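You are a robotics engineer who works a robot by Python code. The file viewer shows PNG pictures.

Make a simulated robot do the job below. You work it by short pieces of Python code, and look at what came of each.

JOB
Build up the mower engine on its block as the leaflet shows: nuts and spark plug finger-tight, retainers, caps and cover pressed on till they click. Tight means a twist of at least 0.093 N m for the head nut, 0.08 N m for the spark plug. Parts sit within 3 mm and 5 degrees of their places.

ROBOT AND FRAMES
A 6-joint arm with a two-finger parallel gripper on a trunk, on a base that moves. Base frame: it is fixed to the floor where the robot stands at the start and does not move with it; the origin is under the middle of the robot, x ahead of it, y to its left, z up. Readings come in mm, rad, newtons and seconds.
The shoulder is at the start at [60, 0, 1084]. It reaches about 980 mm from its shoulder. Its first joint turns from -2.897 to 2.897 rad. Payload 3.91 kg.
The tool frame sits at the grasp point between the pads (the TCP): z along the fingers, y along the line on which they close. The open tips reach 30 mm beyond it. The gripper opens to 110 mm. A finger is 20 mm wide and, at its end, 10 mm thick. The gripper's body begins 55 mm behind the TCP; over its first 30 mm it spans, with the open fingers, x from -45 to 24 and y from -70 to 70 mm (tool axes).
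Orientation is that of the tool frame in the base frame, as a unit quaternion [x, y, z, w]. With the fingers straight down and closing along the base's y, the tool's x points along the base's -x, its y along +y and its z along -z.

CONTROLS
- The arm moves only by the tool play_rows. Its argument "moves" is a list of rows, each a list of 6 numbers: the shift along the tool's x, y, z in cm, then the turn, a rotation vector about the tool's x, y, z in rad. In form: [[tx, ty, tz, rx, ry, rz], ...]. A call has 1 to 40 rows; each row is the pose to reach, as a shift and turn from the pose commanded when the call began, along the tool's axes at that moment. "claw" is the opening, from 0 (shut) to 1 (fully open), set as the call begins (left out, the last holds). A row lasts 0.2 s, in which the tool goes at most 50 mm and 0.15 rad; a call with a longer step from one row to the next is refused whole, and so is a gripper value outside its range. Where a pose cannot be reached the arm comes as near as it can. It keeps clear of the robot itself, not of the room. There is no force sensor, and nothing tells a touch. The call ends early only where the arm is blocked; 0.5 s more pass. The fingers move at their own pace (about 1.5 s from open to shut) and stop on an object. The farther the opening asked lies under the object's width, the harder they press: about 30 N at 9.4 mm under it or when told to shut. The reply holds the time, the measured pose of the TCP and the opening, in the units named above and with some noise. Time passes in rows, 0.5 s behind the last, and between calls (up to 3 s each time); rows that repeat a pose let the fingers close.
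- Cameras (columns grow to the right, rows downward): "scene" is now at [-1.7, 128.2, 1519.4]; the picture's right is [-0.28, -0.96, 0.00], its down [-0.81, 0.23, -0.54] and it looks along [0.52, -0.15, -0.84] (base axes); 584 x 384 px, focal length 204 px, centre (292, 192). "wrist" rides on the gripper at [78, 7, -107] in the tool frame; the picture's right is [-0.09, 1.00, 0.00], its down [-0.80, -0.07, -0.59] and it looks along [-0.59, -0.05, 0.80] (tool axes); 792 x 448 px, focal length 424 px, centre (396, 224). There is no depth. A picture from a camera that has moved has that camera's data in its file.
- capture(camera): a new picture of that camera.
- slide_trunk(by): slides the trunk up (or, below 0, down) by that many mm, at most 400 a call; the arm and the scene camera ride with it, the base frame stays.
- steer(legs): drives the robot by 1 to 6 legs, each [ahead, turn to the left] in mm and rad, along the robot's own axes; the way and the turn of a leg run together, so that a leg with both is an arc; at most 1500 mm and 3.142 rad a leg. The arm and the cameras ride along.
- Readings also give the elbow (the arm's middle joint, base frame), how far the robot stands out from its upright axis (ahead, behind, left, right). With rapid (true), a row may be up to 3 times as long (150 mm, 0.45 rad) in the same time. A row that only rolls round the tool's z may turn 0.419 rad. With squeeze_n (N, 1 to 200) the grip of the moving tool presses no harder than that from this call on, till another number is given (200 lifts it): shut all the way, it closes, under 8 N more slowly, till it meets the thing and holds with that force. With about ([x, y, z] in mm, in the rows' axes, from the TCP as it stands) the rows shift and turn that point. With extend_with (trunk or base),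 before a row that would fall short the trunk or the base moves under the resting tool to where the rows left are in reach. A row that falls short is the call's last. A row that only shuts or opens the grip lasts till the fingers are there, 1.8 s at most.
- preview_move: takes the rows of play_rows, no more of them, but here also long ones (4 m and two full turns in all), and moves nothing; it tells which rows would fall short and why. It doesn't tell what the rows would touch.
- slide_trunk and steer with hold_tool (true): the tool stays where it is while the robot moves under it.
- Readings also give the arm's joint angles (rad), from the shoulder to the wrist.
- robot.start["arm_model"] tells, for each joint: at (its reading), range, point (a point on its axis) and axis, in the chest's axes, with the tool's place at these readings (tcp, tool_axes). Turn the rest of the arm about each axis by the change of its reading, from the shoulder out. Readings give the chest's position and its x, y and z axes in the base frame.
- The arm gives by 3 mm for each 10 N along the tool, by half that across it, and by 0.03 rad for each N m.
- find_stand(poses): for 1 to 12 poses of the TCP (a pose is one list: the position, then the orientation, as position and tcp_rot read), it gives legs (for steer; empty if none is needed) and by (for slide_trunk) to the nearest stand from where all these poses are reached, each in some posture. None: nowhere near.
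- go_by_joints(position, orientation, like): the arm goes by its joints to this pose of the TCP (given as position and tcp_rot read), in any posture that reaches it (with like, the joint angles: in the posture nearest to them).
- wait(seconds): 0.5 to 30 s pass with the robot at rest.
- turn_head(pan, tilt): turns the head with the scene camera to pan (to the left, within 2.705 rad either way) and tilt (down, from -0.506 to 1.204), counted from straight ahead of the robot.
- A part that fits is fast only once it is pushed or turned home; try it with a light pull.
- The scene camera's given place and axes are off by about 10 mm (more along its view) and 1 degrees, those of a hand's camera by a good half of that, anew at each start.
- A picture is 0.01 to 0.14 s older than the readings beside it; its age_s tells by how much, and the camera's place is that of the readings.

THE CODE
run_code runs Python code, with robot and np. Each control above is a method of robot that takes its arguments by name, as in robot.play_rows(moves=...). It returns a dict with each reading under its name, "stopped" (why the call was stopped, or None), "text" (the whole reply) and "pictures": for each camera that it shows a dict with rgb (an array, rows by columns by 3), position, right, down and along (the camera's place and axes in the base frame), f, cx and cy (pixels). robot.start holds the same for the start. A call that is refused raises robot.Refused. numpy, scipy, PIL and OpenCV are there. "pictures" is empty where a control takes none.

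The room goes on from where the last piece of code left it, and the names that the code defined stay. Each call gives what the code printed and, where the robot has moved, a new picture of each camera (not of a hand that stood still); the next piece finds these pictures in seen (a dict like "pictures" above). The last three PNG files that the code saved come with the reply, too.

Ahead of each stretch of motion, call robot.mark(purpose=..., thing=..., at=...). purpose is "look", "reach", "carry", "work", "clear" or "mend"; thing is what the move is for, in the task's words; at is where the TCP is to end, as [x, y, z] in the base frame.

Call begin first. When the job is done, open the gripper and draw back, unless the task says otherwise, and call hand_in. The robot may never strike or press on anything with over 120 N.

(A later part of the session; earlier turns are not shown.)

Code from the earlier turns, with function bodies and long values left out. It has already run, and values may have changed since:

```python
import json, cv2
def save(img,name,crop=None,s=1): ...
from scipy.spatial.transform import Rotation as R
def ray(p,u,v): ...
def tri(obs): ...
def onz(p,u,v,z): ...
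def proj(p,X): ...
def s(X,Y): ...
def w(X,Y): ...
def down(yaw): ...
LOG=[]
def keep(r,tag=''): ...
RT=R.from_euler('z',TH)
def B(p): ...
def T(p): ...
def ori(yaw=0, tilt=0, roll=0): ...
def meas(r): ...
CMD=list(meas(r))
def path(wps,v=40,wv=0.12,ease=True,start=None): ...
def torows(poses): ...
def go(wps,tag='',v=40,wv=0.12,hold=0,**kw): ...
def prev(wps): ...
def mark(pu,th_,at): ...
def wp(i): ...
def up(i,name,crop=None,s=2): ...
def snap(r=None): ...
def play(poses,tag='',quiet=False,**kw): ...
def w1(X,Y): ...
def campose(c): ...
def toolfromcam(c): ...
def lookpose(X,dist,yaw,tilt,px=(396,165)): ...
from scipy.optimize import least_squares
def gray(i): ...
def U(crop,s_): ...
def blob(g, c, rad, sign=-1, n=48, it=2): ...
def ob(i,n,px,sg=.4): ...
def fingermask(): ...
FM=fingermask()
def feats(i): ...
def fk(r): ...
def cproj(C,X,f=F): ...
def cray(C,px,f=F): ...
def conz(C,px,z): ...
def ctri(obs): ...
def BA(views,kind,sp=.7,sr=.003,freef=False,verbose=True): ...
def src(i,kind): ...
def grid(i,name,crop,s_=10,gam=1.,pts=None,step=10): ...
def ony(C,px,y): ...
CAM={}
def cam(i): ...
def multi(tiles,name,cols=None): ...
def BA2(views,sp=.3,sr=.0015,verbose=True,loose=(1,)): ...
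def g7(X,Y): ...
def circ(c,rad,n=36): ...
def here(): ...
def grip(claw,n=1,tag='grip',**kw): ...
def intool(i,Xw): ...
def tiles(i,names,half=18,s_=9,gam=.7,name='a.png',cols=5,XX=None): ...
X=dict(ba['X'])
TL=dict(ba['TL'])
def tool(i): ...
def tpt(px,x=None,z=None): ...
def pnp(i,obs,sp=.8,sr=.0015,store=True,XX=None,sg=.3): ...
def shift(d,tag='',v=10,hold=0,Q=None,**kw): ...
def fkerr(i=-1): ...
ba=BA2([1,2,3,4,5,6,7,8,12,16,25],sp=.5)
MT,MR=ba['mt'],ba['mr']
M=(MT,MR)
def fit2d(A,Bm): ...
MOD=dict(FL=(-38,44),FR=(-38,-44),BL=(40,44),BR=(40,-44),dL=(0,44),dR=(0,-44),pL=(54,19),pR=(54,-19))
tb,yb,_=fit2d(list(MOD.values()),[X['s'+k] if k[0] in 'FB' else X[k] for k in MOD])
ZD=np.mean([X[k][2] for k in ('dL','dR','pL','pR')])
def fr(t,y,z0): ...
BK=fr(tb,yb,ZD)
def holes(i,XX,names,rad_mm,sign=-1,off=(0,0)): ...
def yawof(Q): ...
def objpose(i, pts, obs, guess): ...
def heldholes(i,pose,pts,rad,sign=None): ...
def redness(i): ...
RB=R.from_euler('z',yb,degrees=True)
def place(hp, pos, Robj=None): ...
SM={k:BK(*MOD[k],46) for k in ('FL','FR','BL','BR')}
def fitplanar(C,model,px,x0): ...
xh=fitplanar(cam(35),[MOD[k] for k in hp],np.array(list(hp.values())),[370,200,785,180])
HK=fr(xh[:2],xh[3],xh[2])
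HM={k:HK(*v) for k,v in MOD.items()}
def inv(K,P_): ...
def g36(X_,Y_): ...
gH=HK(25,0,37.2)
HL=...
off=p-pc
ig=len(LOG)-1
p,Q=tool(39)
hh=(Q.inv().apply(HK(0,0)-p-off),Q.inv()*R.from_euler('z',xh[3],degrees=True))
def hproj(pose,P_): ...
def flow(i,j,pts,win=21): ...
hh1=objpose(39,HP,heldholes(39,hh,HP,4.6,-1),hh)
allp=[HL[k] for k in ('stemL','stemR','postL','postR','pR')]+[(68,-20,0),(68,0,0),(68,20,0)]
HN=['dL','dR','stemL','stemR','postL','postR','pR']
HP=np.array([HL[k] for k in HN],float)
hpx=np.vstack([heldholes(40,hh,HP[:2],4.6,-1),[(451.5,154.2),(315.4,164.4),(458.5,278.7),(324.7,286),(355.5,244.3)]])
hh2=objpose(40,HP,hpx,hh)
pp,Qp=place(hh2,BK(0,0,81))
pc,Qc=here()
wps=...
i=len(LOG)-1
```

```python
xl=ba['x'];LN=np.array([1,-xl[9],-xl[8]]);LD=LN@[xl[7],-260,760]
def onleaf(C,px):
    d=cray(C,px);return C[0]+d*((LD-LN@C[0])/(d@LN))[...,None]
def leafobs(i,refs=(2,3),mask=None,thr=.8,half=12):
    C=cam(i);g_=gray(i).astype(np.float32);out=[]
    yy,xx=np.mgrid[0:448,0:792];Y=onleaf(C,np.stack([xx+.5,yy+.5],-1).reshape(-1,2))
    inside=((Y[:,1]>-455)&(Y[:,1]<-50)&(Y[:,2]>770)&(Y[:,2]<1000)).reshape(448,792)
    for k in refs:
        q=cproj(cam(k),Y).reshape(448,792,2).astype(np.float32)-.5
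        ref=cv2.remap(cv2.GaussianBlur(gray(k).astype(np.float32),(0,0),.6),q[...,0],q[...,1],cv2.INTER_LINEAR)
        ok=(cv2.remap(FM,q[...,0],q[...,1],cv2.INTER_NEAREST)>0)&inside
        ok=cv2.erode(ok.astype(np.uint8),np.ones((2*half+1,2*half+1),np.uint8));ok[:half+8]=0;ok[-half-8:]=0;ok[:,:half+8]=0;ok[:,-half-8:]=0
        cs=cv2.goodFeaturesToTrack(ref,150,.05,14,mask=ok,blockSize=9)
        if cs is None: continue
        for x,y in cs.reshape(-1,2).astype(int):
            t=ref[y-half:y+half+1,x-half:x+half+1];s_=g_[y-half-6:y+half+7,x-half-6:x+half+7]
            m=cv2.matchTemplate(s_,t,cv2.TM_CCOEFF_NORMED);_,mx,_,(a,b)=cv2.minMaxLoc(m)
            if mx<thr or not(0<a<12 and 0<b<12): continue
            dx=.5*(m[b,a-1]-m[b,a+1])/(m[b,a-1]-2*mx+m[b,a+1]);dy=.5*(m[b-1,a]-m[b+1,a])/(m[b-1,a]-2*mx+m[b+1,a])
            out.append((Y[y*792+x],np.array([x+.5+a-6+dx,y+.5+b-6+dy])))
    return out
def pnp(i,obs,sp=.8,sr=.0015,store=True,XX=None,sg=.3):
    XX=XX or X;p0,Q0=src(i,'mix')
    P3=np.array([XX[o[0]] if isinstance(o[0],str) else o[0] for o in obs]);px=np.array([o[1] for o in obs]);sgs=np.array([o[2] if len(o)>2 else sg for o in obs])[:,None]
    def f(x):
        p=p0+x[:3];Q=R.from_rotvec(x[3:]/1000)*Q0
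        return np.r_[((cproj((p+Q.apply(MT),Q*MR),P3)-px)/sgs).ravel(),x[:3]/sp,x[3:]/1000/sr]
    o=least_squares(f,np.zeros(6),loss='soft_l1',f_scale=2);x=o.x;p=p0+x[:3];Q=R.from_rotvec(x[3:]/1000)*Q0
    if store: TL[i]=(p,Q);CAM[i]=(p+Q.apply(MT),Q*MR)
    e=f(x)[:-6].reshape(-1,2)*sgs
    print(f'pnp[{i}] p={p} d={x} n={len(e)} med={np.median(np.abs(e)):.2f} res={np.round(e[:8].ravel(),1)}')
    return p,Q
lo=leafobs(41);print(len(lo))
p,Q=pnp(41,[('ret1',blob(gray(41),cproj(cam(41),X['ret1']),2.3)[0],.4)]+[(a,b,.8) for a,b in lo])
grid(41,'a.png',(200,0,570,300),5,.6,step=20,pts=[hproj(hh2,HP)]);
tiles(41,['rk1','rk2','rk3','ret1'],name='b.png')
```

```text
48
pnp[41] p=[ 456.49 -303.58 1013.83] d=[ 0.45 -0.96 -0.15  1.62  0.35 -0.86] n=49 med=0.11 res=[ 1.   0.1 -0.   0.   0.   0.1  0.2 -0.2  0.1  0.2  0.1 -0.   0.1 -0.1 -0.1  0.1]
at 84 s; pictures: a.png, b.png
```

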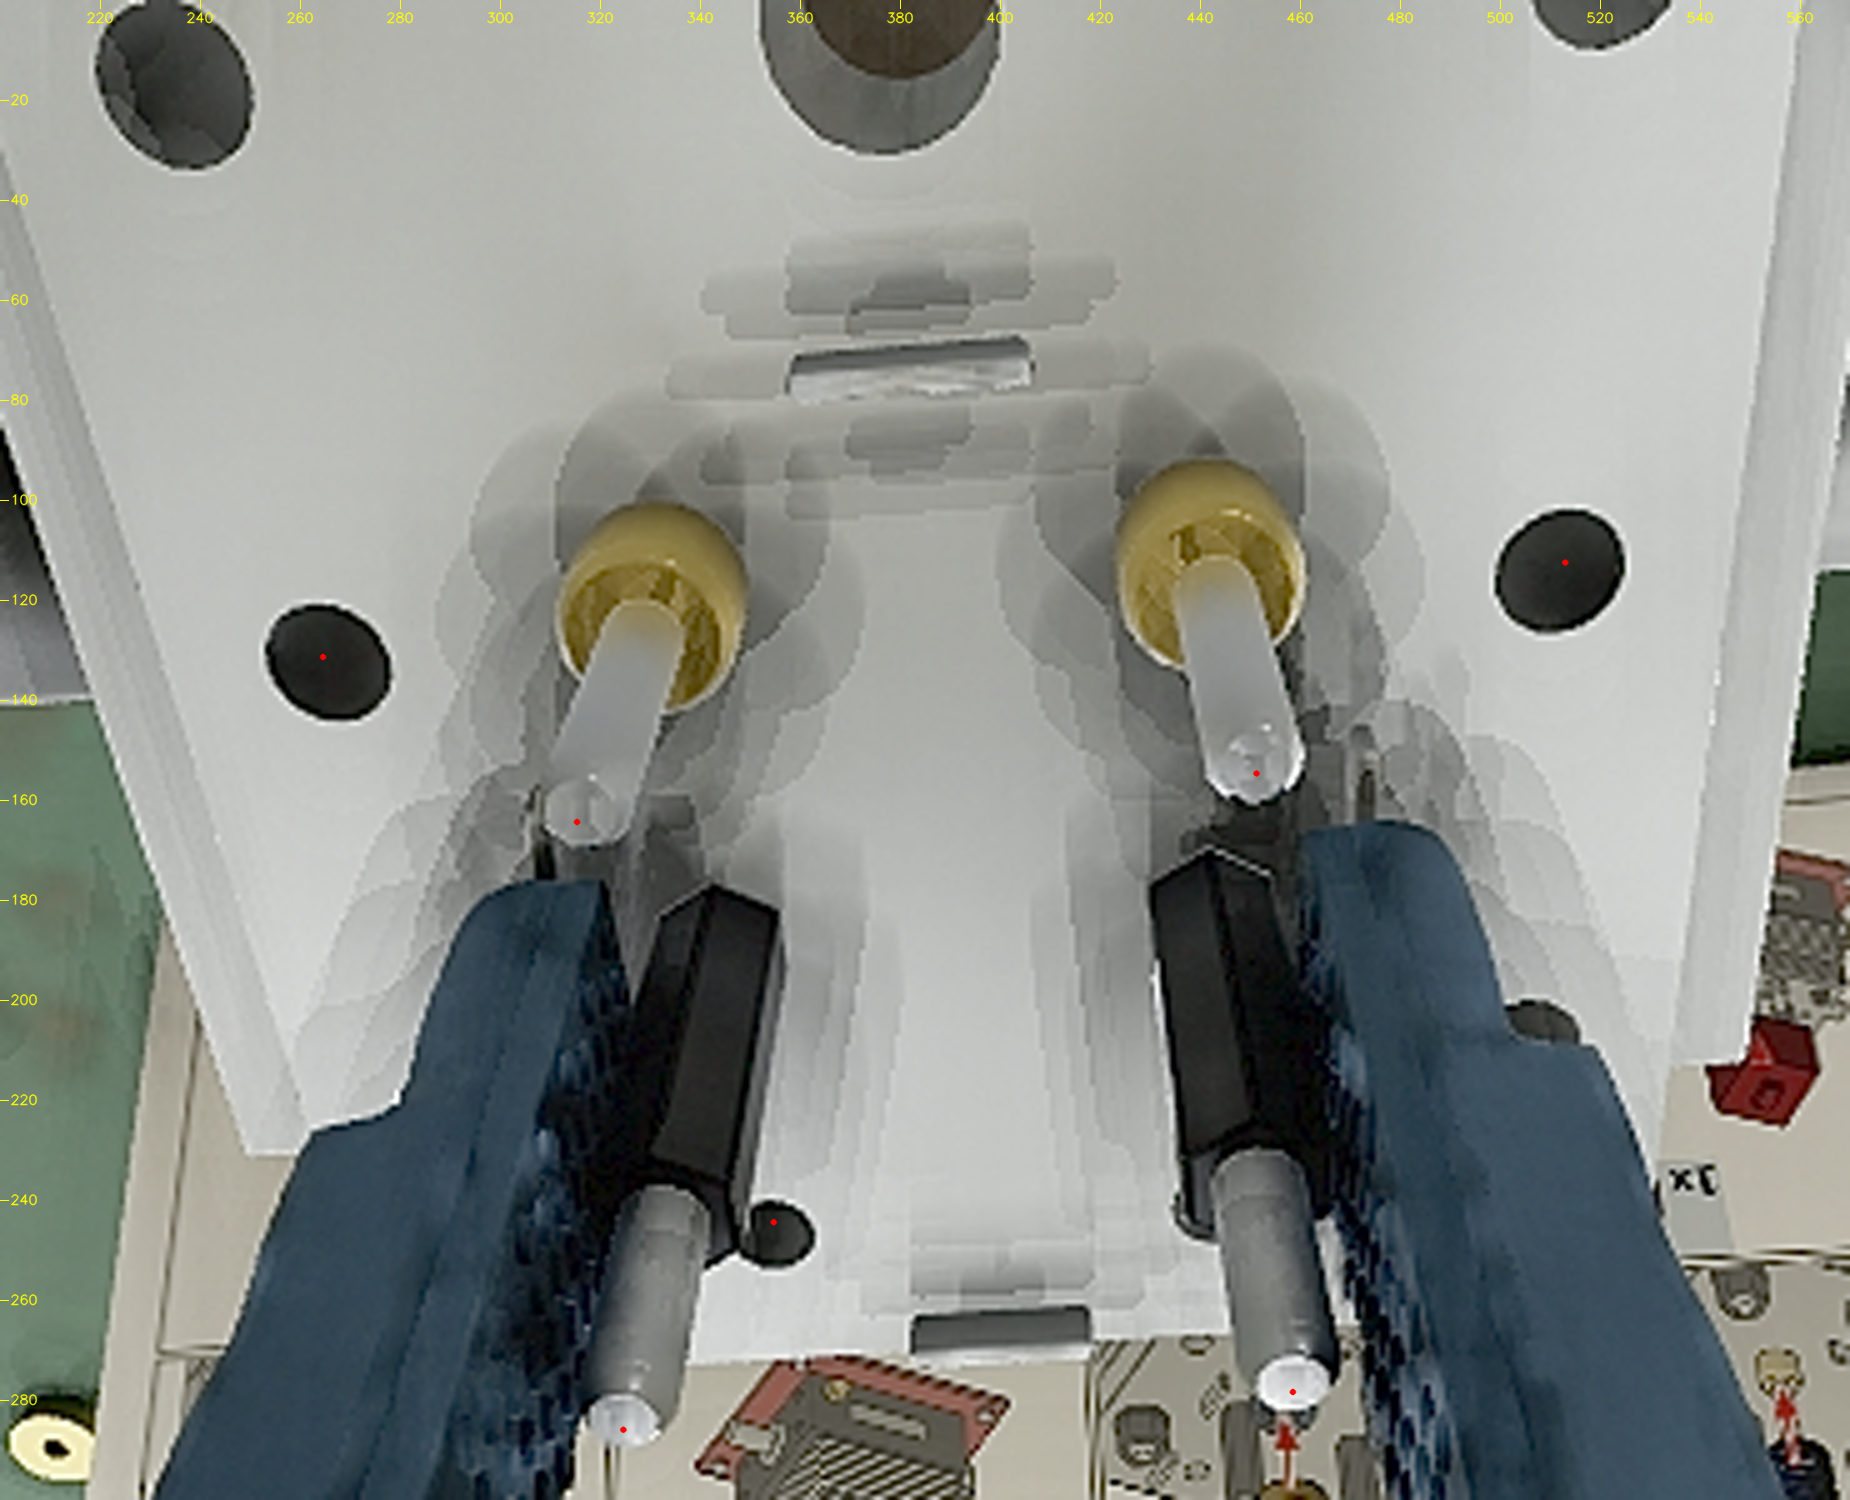

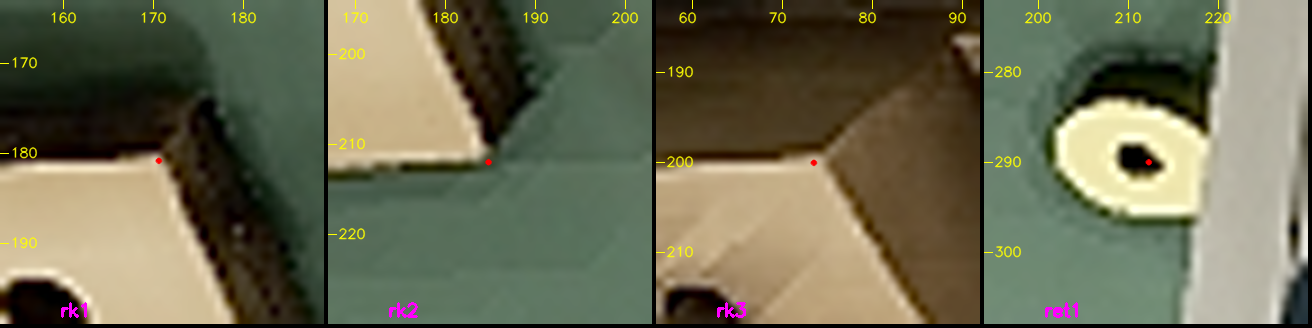

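```python
hpx3=np.vstack([heldholes(41,hh2,HP[:2],4.6,-1),[(451.2,151.8),(316.2,162),(458.5,276.4),(324.9,283.8),(355.5,246.8)]])
hh3=objpose(41,HP,hpx3,hh2)
p,Q=TL[41]
Rh=Q*hh3[1];th_=p+Q.apply(hh3[0])
print('head now',inv(BK,th_),(Rh*RB.inv()).as_rotvec()*1000,'bottom',inv(BK,th_+Rh.apply([0,0,-29])))
for k in ('FL','FR','BL','BR'): print(k,inv(BK,th_+Rh.apply([*MOD[k],-29]))-[*MOD[k],0])
def servo(i,pw,Qw_table):
    # command that brings the true pose (measured in picture i) to the wanted one
    p,Q=TL[i];pc,Qc=LOG[i][1]['cmd'];pc=T(pc);Qc=RT.inv()*Qc
    return pc+(np.asarray(pw)-p),RT*(Qw_table*Q.inv()*Qc)
def placeT(hp,pos,Robj=None):
    Qt=(Robj or RB)*hp[1].inv();return np.asarray(pos)-Qt.apply(hp[0]),Qt
a=servo(41,*placeT(hh3,BK(0,0,79)));print(a[0]-here()[0],T((a[1]*CMD[1].inv()).as_rotvec())*1000)
```

```text
obj 41 d [ -0.9    0.01   0.95   1.71 -28.24   0.91] res [ 0.3 -0.3  0.2  0.1 -0.   0.7 -0.   0.2  0.2 -0.4 -0.3 -0.2 -0.7  0.1]
head now [ 1.52 -0.77 79.79] [  2.89 -32.77  -0.38] bottom [ 2.47 -0.68 50.81]
FL [ 2.51 -0.66 49.71]
FR [ 2.48 -0.66 49.42]
BL [ 2.46 -0.69 52.26]
BR [ 2.44 -0.69 51.98]
[-0.26  0.9  -1.59] [-2.89 32.77  0.38]
at 84 s; pictures: none, as the robot has not moved
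```

```python
pa,Qa=servo(41,*placeT(hh3,BK(0,0,79)))
r=go([(pa,Qa),(pa+[0,0,-14],Qa)],'head on',v=5,wv=.03);i=len(LOG)-1;print(fkerr())
hpx4=np.vstack([heldholes(i,hh3,HP[:2],4.6,-1),flow(41,i,hpx3[2:],15)]);print(hpx4-hpx3)
hh4=objpose(i,HP,hpx4,hh3)
p,Q=pnp(i,[(a,b,.8) for a,b in leafobs(i)])
Rh=Q*hh4[1];th_=p+Q.apply(hh4[0])
print('head now',inv(BK,th_),(Rh*RB.inv()).as_rotvec()*1000,'bottom',inv(BK,th_+Rh.apply([0,0,-29])))
```

```text
[42] head on t=85.4 T=[ 456.44 -303.45  999.1 ] err=[ 0.65 -1.73  0.71] rerr=[ 0.92 -1.85 -0.74] w=48.7 q=[0.005, 0.267, 0.0, 2.166, -0.007, 0.742, -0.016] stop=None
(array([-0.58, -1.12,  1.06]), array([ 1.12, -2.62,  0.69]))
[[-0.08  0.12]
 [ 0.11  0.19]
 [ 0.38 -0.29]
 [ 0.12  0.24]
 [-0.13 -0.12]
 [-0.13 -0.43]
 [-0.06  0.27]]
obj 42 d [-0.12  0.01  0.11  0.06 -2.05  0.39] res [ 0.3 -0.2  0.2  0.  -0.4  1.  -0.  -0.1  0.4 -0.4 -0.1  0.1 -0.6  0. ]
pnp[42] p=[ 456.37 -302.17  998.5 ] d=[ 0.59 -0.45  0.11  0.35 -0.24 -0.34] n=45 med=0.08 res=[-0.1 -0.1 -0.   0.  -0.1 -0.1  0.  -0.2 -0.1  0.  -0.   0.  -0.3  0.1 -0.  -0.2]
head now [ 0.19  0.39 65.18] [-3.45 -0.36 -0.42] bottom [ 0.2   0.29 36.18]
at 85 s; pictures: scene, wrist
```

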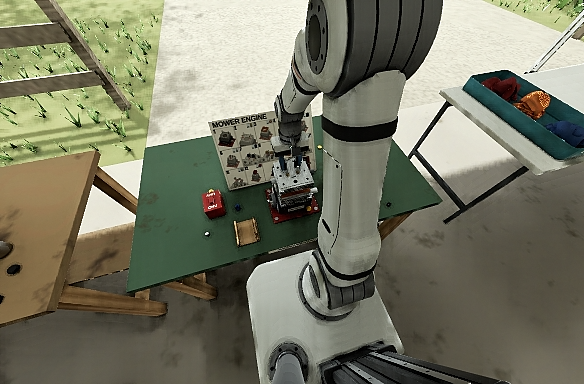

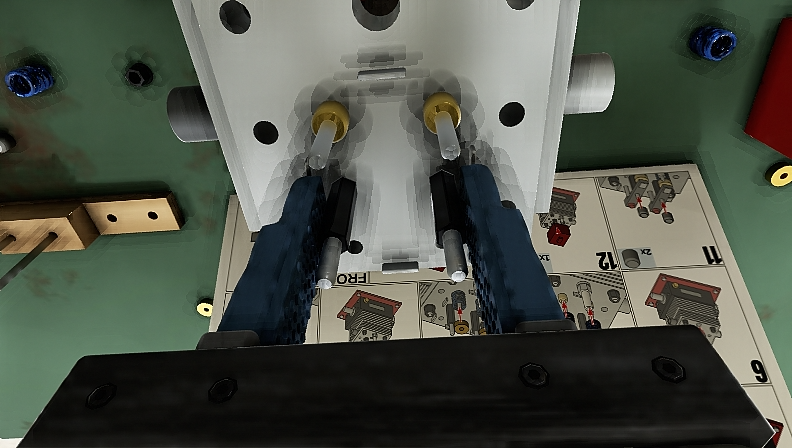

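```python
pc,Qc=here()
r=go([(pc+[-.1,-.3,-35],Qc)],'head down',v=7,hold=1);i=len(LOG)-1;print(fkerr())
hpx5=np.vstack([heldholes(i,hh4,HP[:2],4.6,-1),flow(42,i,hpx4[2:],15)]);print(hpx5-hpx4)
hh5=objpose(i,HP,hpx5,hh4)
p,Q=pnp(i,[(a,b,.8) for a,b in leafobs(i)],sp=2)
Rh=Q*hh5[1];th_=p+Q.apply(hh5[0])
print('head now',inv(BK,th_),(Rh*RB.inv()).as_rotvec()*1000)
```

```text
[43] head down t=87.0 T=[ 456.65 -303.4   965.  ] err=[ 0.97 -1.38  1.61] rerr=[5.43 1.65 3.15] w=48.7 q=[0.007, 0.335, 0.0, 2.19, -0.003, 0.651, -0.023] stop=None
(array([-0.26,  1.24,  2.27]), array([ 4.24, -1.89,  2.82]))
[[ 0.03  0.05]
 [ 0.17  0.05]
 [-0.12 -0.59]
 [-0.06 -0.52]
 [ 0.18 -0.13]
 [ 0.07 -0.27]
 [ 0.16  0.14]]
obj 43 d [-0.02  0.03  0.04 -0.29 -3.16 -0.49] res [ 0.3 -0.3  0.2  0.  -0.3  1.1  0.1 -0.   0.3 -0.7 -0.2  0.1 -0.7  0.1]
pnp[43] p=[ 456.13 -302.32  964.29] d=[ 0.45 -0.3   0.9   0.99  0.05 -1.37] n=39 med=0.08 res=[ 0.1  0.1 -0.1  0.1 -0.   0.1  0.1  0.   0.1  0.1  0.1 -0.  -0.2  0.6  0.1  0.1]
head now [-0.07  0.37 30.96] [ 0.58 -2.51  1.16]
at 87 s; pictures: scene, wrist
```

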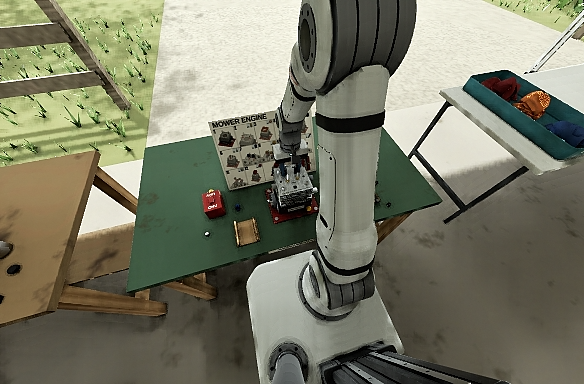

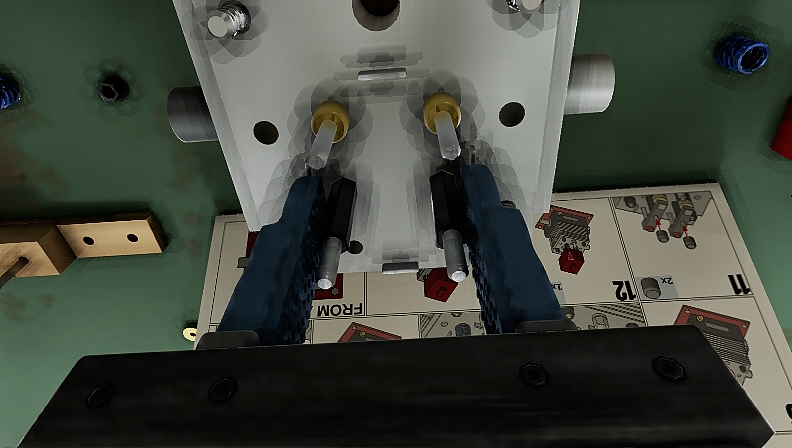

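```python
pc,Qc=here()
mark('clear','cylinder head',pc+[-25,-10,75])
r=go([(pc+[0,0,-.5],Qc)],'release',claw=.5,hold=3);print(fkerr())
r=go([(pc+[0,0,55],Qc),(pc+[-28,-8,78],ori(yb))],'up',v=25,hold=1);i=len(LOG)-1
HB=fr(tb,yb,ZD+30.5)
grid(i,'a.png',(200,0,570,300),5,.7,step=20,pts=[cproj(cam(i),[HB(*v) for v in HL.values()]),cproj(cam(i),list(SM.values()))]);
```

```text
[44] release t=88.4 T=[ 456.8  -304.56  963.1 ] err=[ 1.11 -2.54  0.21] rerr=[5.43 1.65 3.15] w=54.9 q=[0.009, 0.339, 0.0, 2.19, -0.003, 0.648, -0.024] stop=None
(array([-0.41,  0.49,  1.24]), array([ 4.28, -1.14,  1.82]))
[45] up t=90.2 T=[ 429.71 -311.65 1040.6 ] err=[ 2.02 -1.63 -0.79] rerr=[-1.75  2.22 -0.68] w=54.9 q=[0.033, 0.119, 0.0, 2.224, 0.0, 0.799, -0.045] stop=None
at 90 s; pictures: scene, wrist, a.png
```

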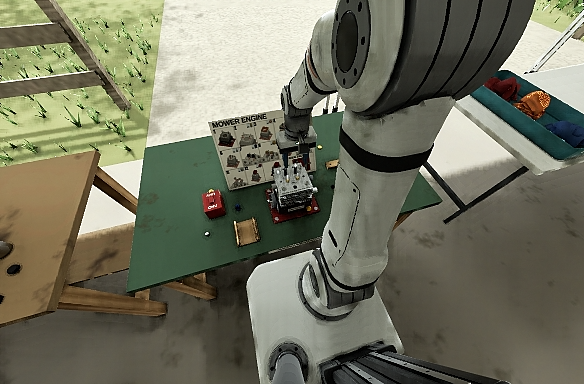

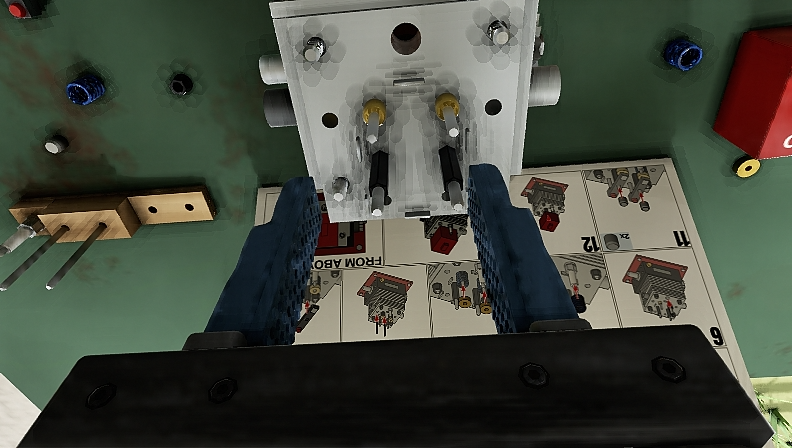

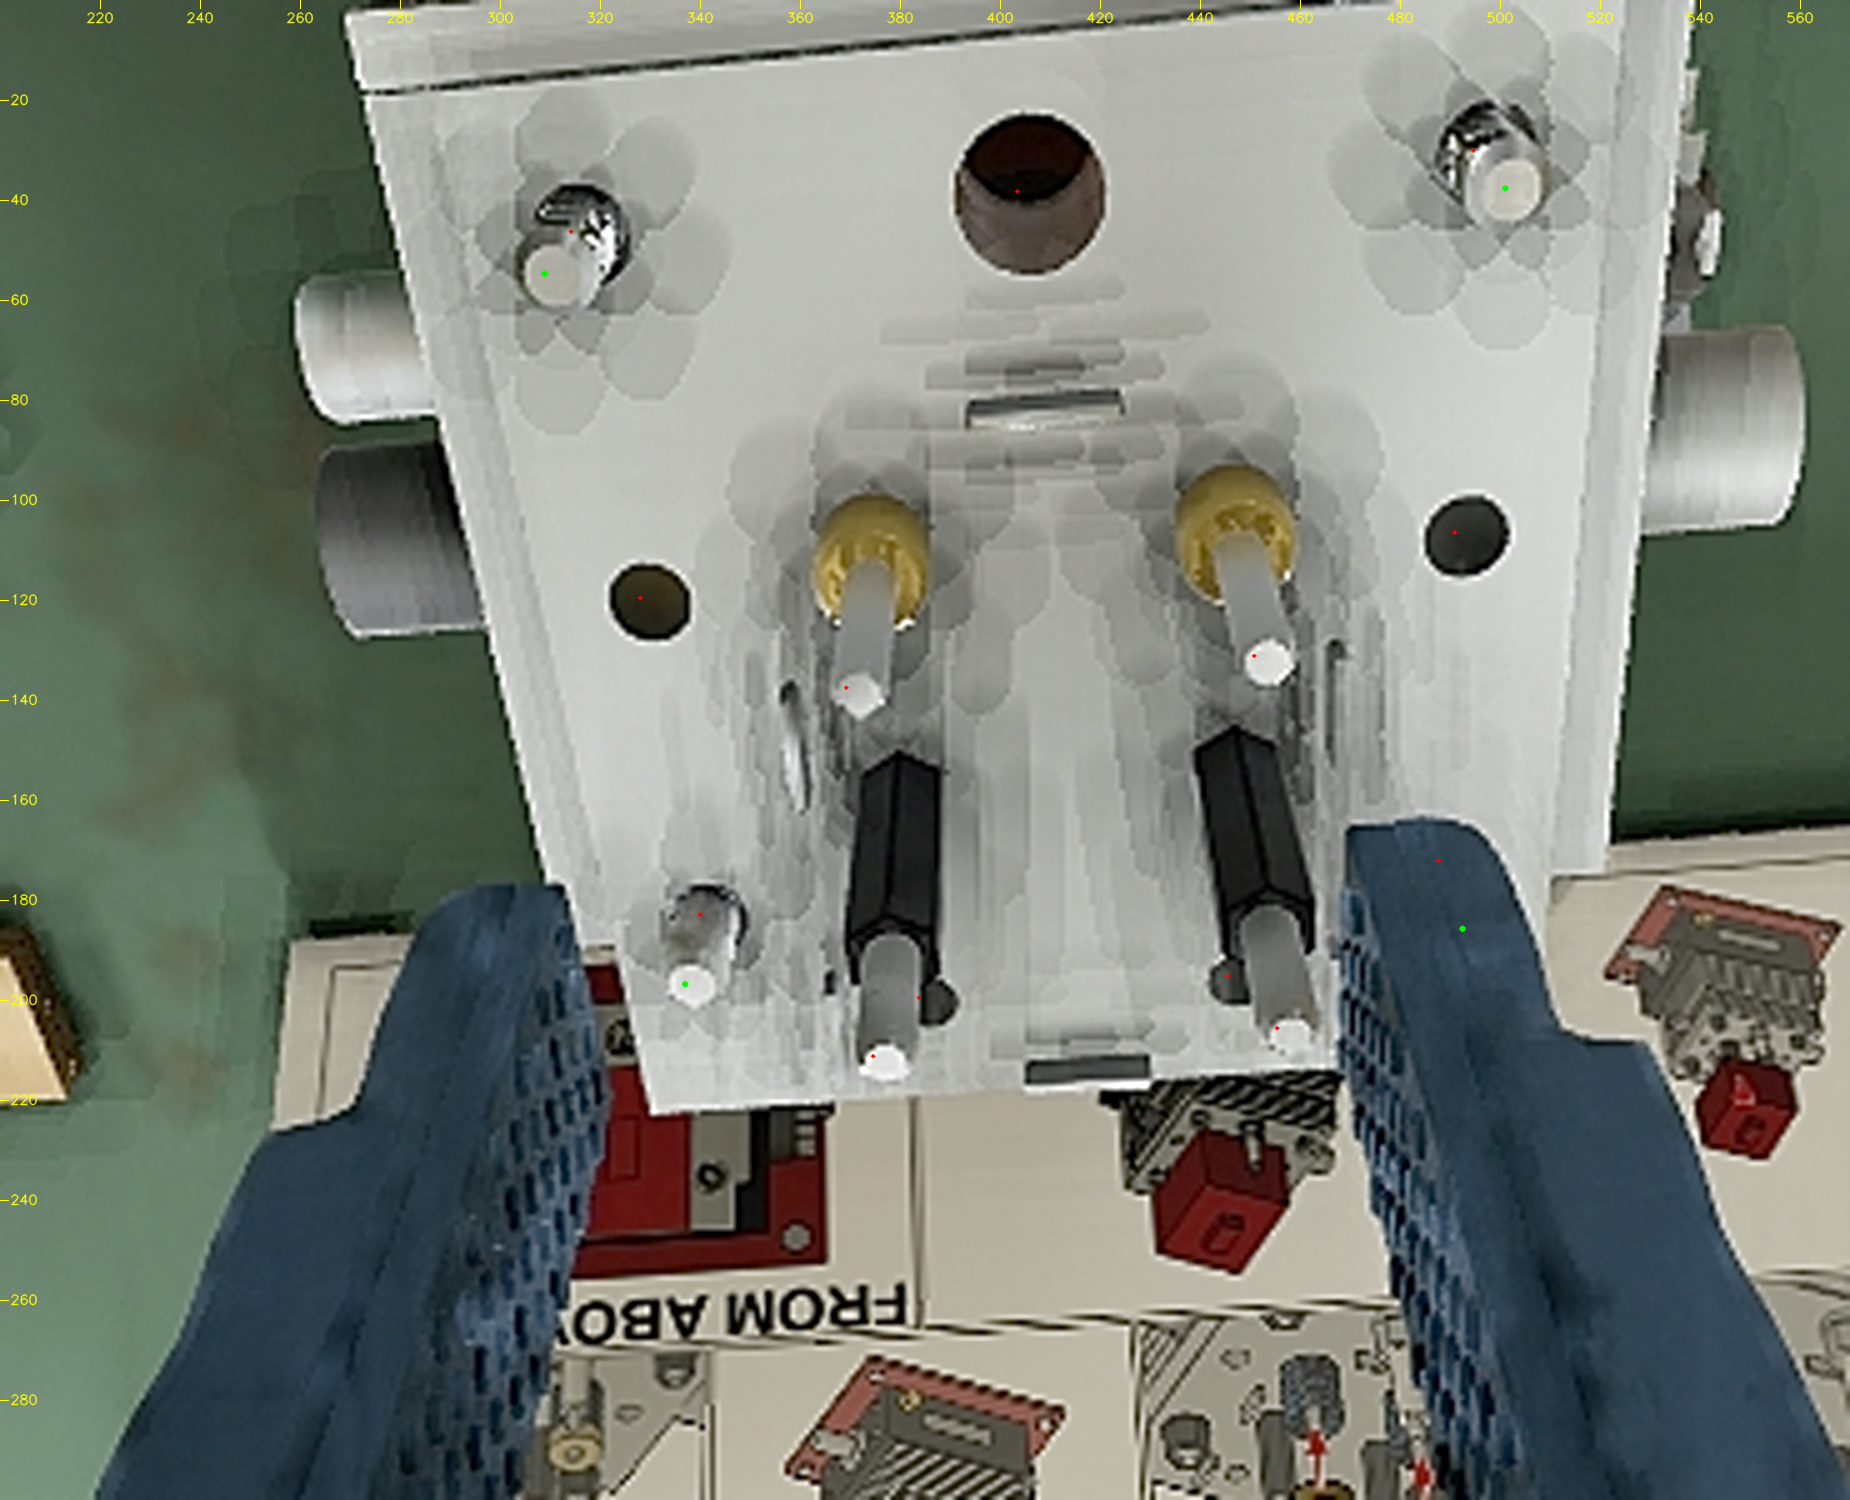

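```python
def g45(X_,Y_): return (200+X_/5,Y_/5)
p,Q=pnp(45,[(SM['FR'],g45(552,275),.3),(SM['FL'],g45(1510,189),.3),(SM['BR'],g45(692,985),.3)]+[(a,b,.8) for a,b in leafobs(45)])
g_=gray(45)
px=np.array([blob(g_,g45(1467,536),8.2)[0],blob(g_,g45(650,602),8)[0],blob(g_,g45(1030,193),15.3)[0],g45(1270,662),g45(859,695),g45(1292,1035),g45(884,1062)])
xb=fitplanar(cam(45),[HL[k] for k in ('dL','dR','plug','stemL','stemR','postL','postR')],px,[*tb,ZD+30,yb])
print(inv(BK,xb[:3]))
HB=fr(xb[:2],xb[3],xb[2]);ZH=xb[2]
# nuts
NU={n:conz(cam(1),v,770) for n,v in dict(A=(565.5,85),B=(407,101.5),C=(409.5,187)).items()};NU['D']=conz(cam(45),(181,85),770)
print(NU)
ts=[]
for n,k in [('D',17),('D',21),('D',43),('D',45),('A',4),('A',1),('B',1),('C',1)]:
    c=cproj(cam(k),NU[n]);ts.append(grid(k,None,(c[0]-24,c[1]-24,c[0]+24,c[1]+24),10,.45))
multi(ts,'a.png',4)
```

```text
pnp[45] p=[ 427.55 -310.55 1041.49] d=[-0.13 -0.53  0.1  -0.52  0.32 -0.95] n=78 med=0.05 res=[-0.1  0.   0.3 -0.  -0.2 -0.1 -0.   0.   0.1  0.   0.1  0.   0.1  0.   0.1 -0. ]
[ 431.44 -301.66  927.     -0.62] [ 0.3  0.1  0.   0.   0.   0.1 -0.3 -0.1 -0.1 -0.4 -0.1  0.   0.3  0.2]
[ 0.02  0.61 31.65]
{'A': array([ 291.8 , -514.71,  770.  ]), 'B': array([ 291.78, -700.33,  770.  ]), 'C': array([ 410.44, -707.9 ,  770.  ]), 'D': array([ 447.99, -503.37,  770.  ])}
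at 90 s; pictures: a.png
```

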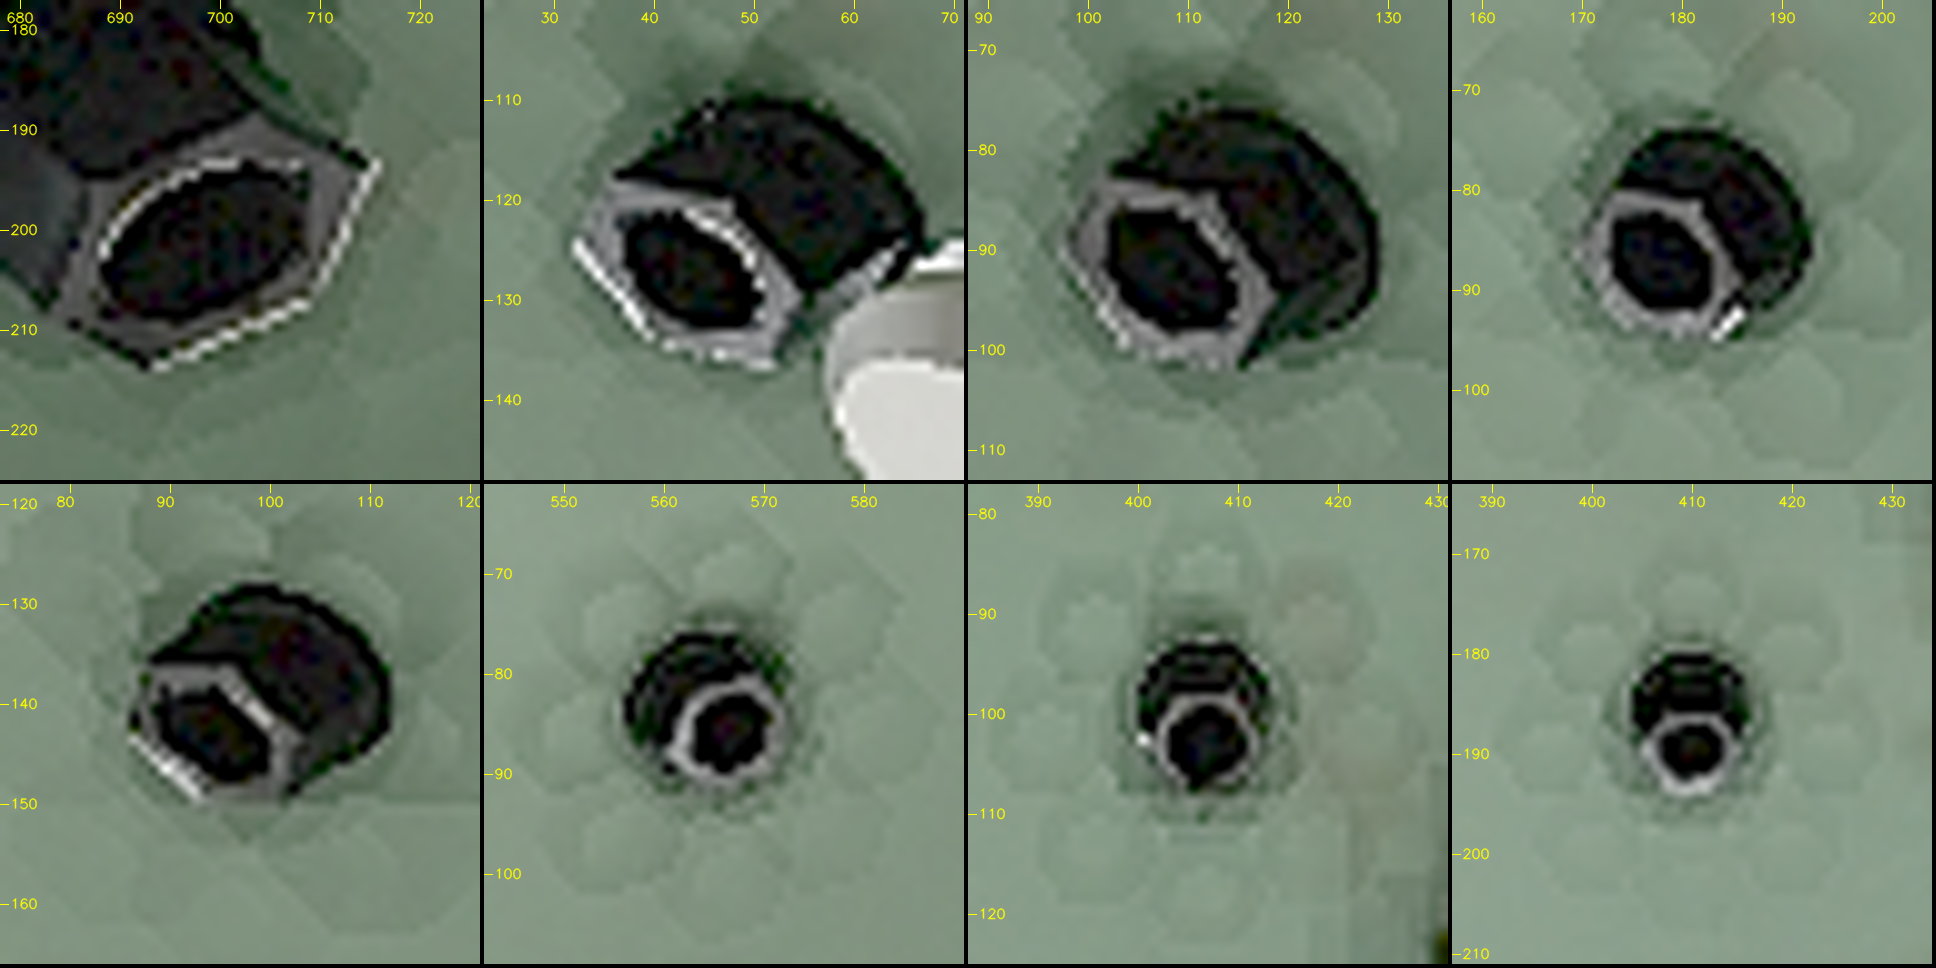

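```python
x,e=ctri([(cam(17),np.array((698.7,201))),(cam(21),np.array((43.9,127))),(cam(43),np.array((108.4,92))),(cam(45),np.array((177.7,87.2)))]);print(x,e);NU['D']=x
vs=conz(cam(17),np.array([(704,188),(716,193),(709,207.5),(693,214),(682,207),(686.5,194.5)]),x[2])-x
print(np.hypot(vs[:,0],vs[:,1]),np.degrees(np.arctan2(vs[:,1],vs[:,0])))
print(ctri([(cam(4),np.array((95,143.2))),(cam(1),np.array((566.6,85.9)))]))
grid(12,'a.png',(280,150,500,350),7,.5,step=10);
grid(35,'b.png',(520,140,760,360),7,.5,step=10);
```

```text
[ 449.54 -505.66  771.62] [[1.7, -1.2], [0.1, 0.4], [0.0, 0.1], [0.7, 0.4]]
[6.53 6.74 7.33 8.1  8.08 8.22] [-102.74 -168.72  121.22   66.82    7.77  -43.22]
(array([ 291.9 , -514.38,  773.01]), [[0.0, 0.0], [0.0, -0.0]])
at 90 s; pictures: a.png, b.png
```

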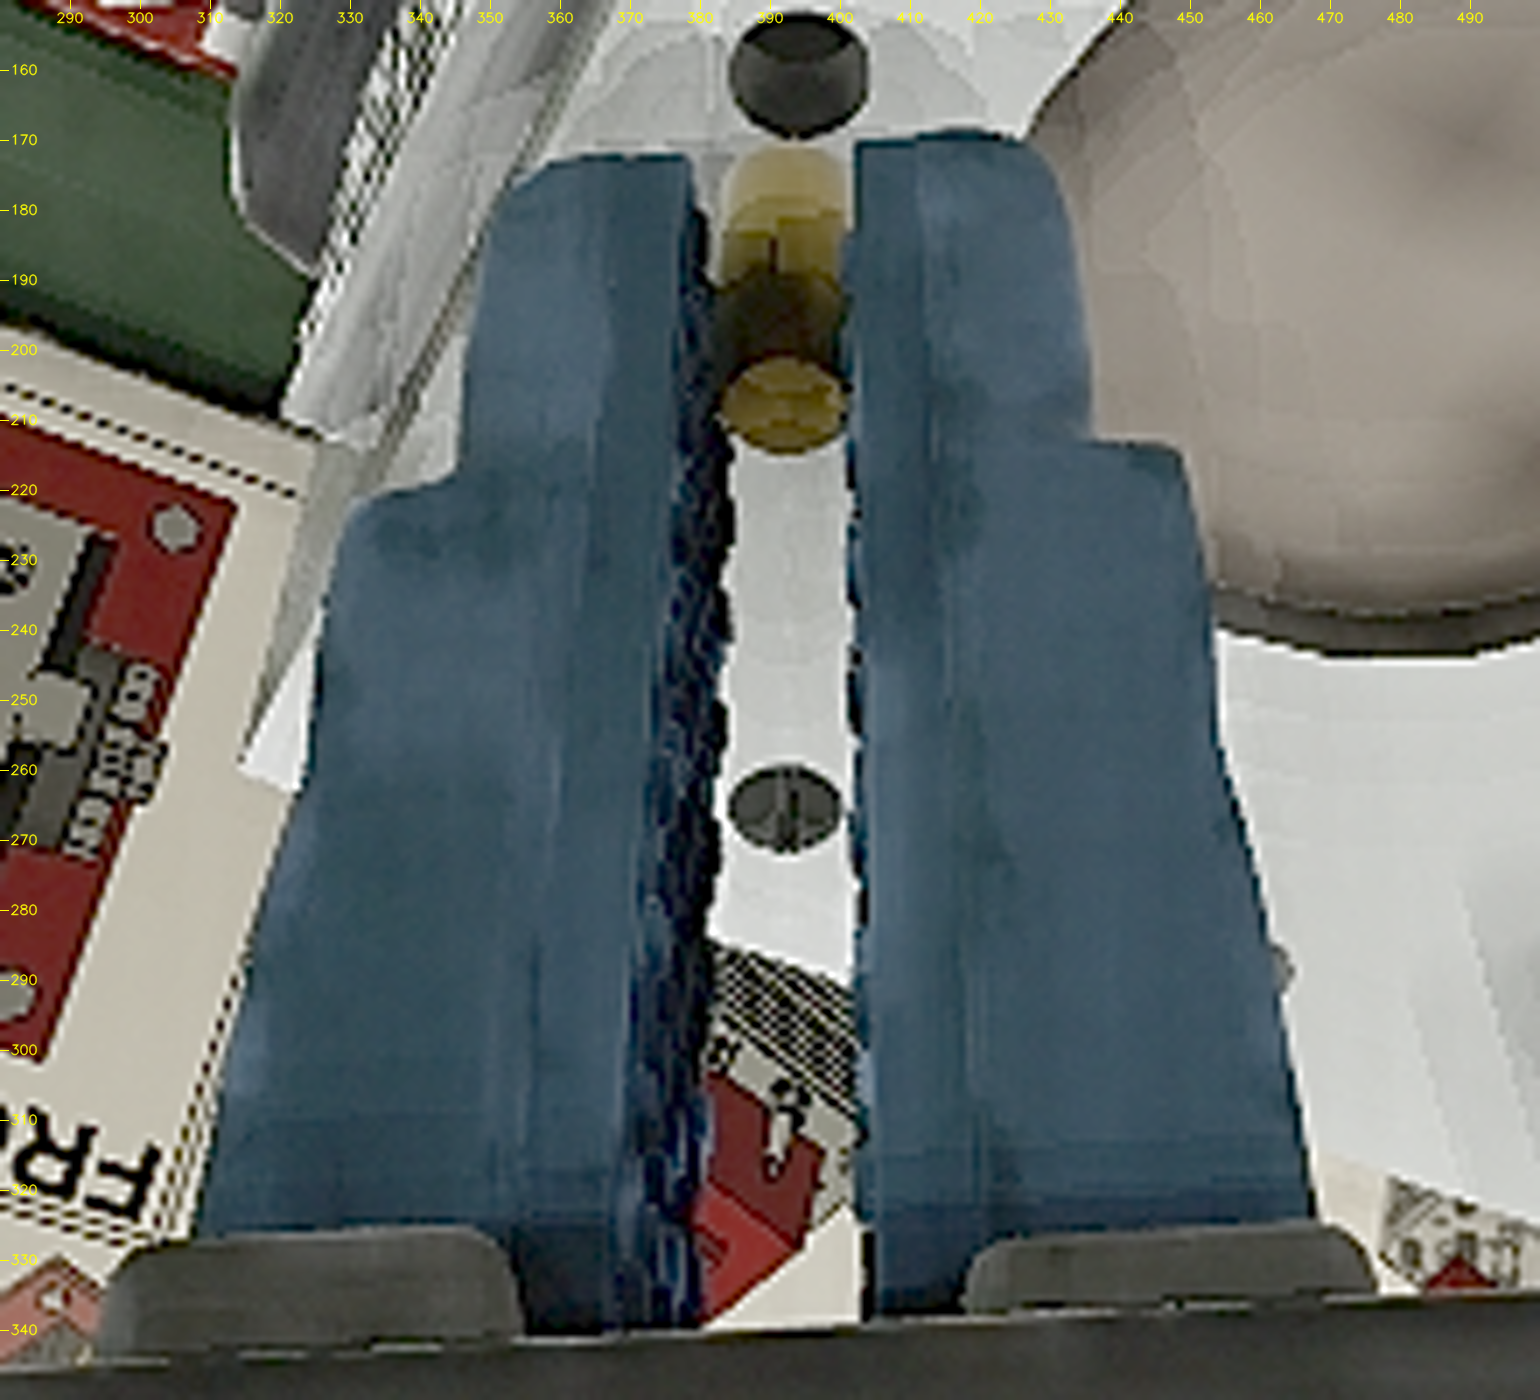

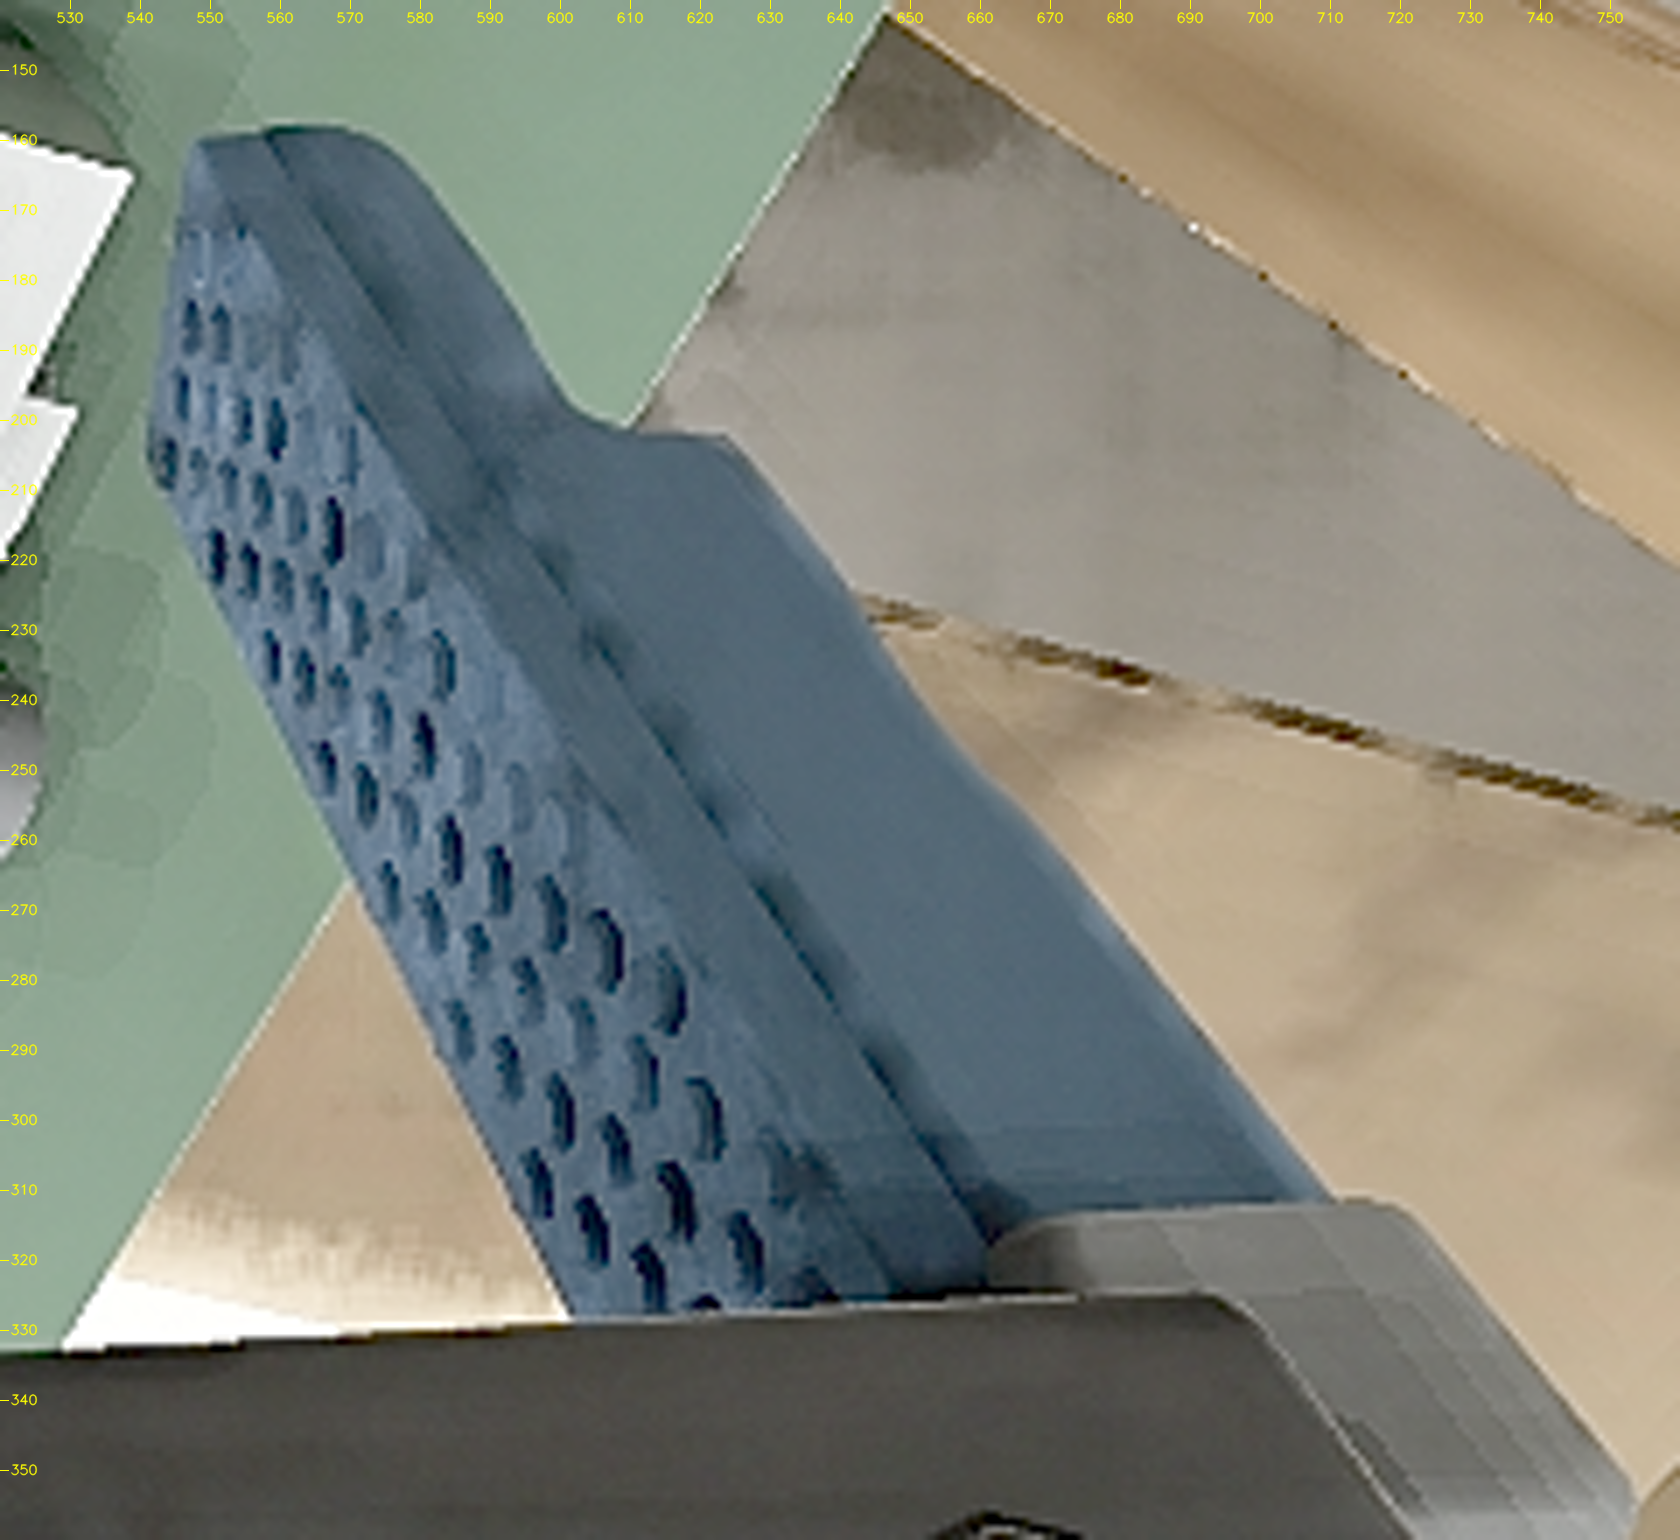

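```python
for px in [(402,170),(428,171),(435.5,208),(448.5,215),(454,256),(467.5,323),(378,172),(352,178),(346,214),(330,223),(323,263),(308,326)]: print(px,tpt(px,x=10))
for a,b in [((448.5,215),(624,203)),((467.5,323),(710,311)),((476,330),(722,314)),((418,331),(661,319))]:
    print(ctri([(M,np.array(a)),((MT-[0,51.45,0],MR),np.array(b))]))
```

```text
(402, 170) [10.    4.37 28.59]
(428, 171) [10.   13.48 26.53]
(435.5, 208) [10.   14.4   3.33]
(448.5, 215) [10.   17.96 -0.82]
(454, 256) [ 10.    17.58 -19.47]
(467.5, 323) [ 10.    18.09 -42.01]
(378, 172) [10.   -4.19 28.4 ]
(352, 178) [ 10.   -13.26  25.45]
(346, 214) [ 10.   -13.22   3.36]
(330, 223) [ 10.   -17.68  -0.87]
(323, 263) [ 10.   -17.22 -19.03]
(308, 326) [ 10.   -17.6  -40.41]
(array([ 9.36, 18.05,  0.16]), [[-0.0, -0.1], [0.0, 0.1]])
(array([  9.71,  18.12, -41.9 ]), [[0.0, 0.5], [-0.1, -0.5]])
(array([  9.83,  19.68, -43.51]), [[-0.2, -1.5], [0.4, 1.5]])
(array([  9.79,   7.18, -43.44]), [[0.0, 0.4], [-0.1, -0.4]])
at 90 s; pictures: none, as the robot has not moved
```

```python
ZT=760.3;TIP=29.4
n=NU['D']
mark('reach','head nut',(n[0],n[1],ZT+4+TIP))
r=go([((440,-440,1025),ori(35)),((n[0],n[1]+8,920),ori(62)),((n[0],n[1],815),ori(70.2))],'nutD pre',v=42,wv=.14,claw=.25,hold=1,squeeze_n=200);i=len(LOG)-1
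def hexpts(c,yaw,R_=7.5): return np.array([c+[R_*np.cos(a),R_*np.sin(a),0] for a in np.radians(yaw+60*np.arange(6))])
grid(i,'a.png',(350,125,435,215),12,.45,pts=[cproj(cam(i),hexpts(n,10.2))]);
```

```text
[46] nutD pre t=92.9 T=[ 451.04 -506.44  814.9 ] err=[ 1.5  -0.78 -0.1 ] rerr=[-3.67  2.55 -0.16] w=27.8 q=[0.473, 0.733, 0.0, 2.073, -0.01, 0.333, -1.712] stop=None
at 93 s; pictures: scene, wrist, a.png
```

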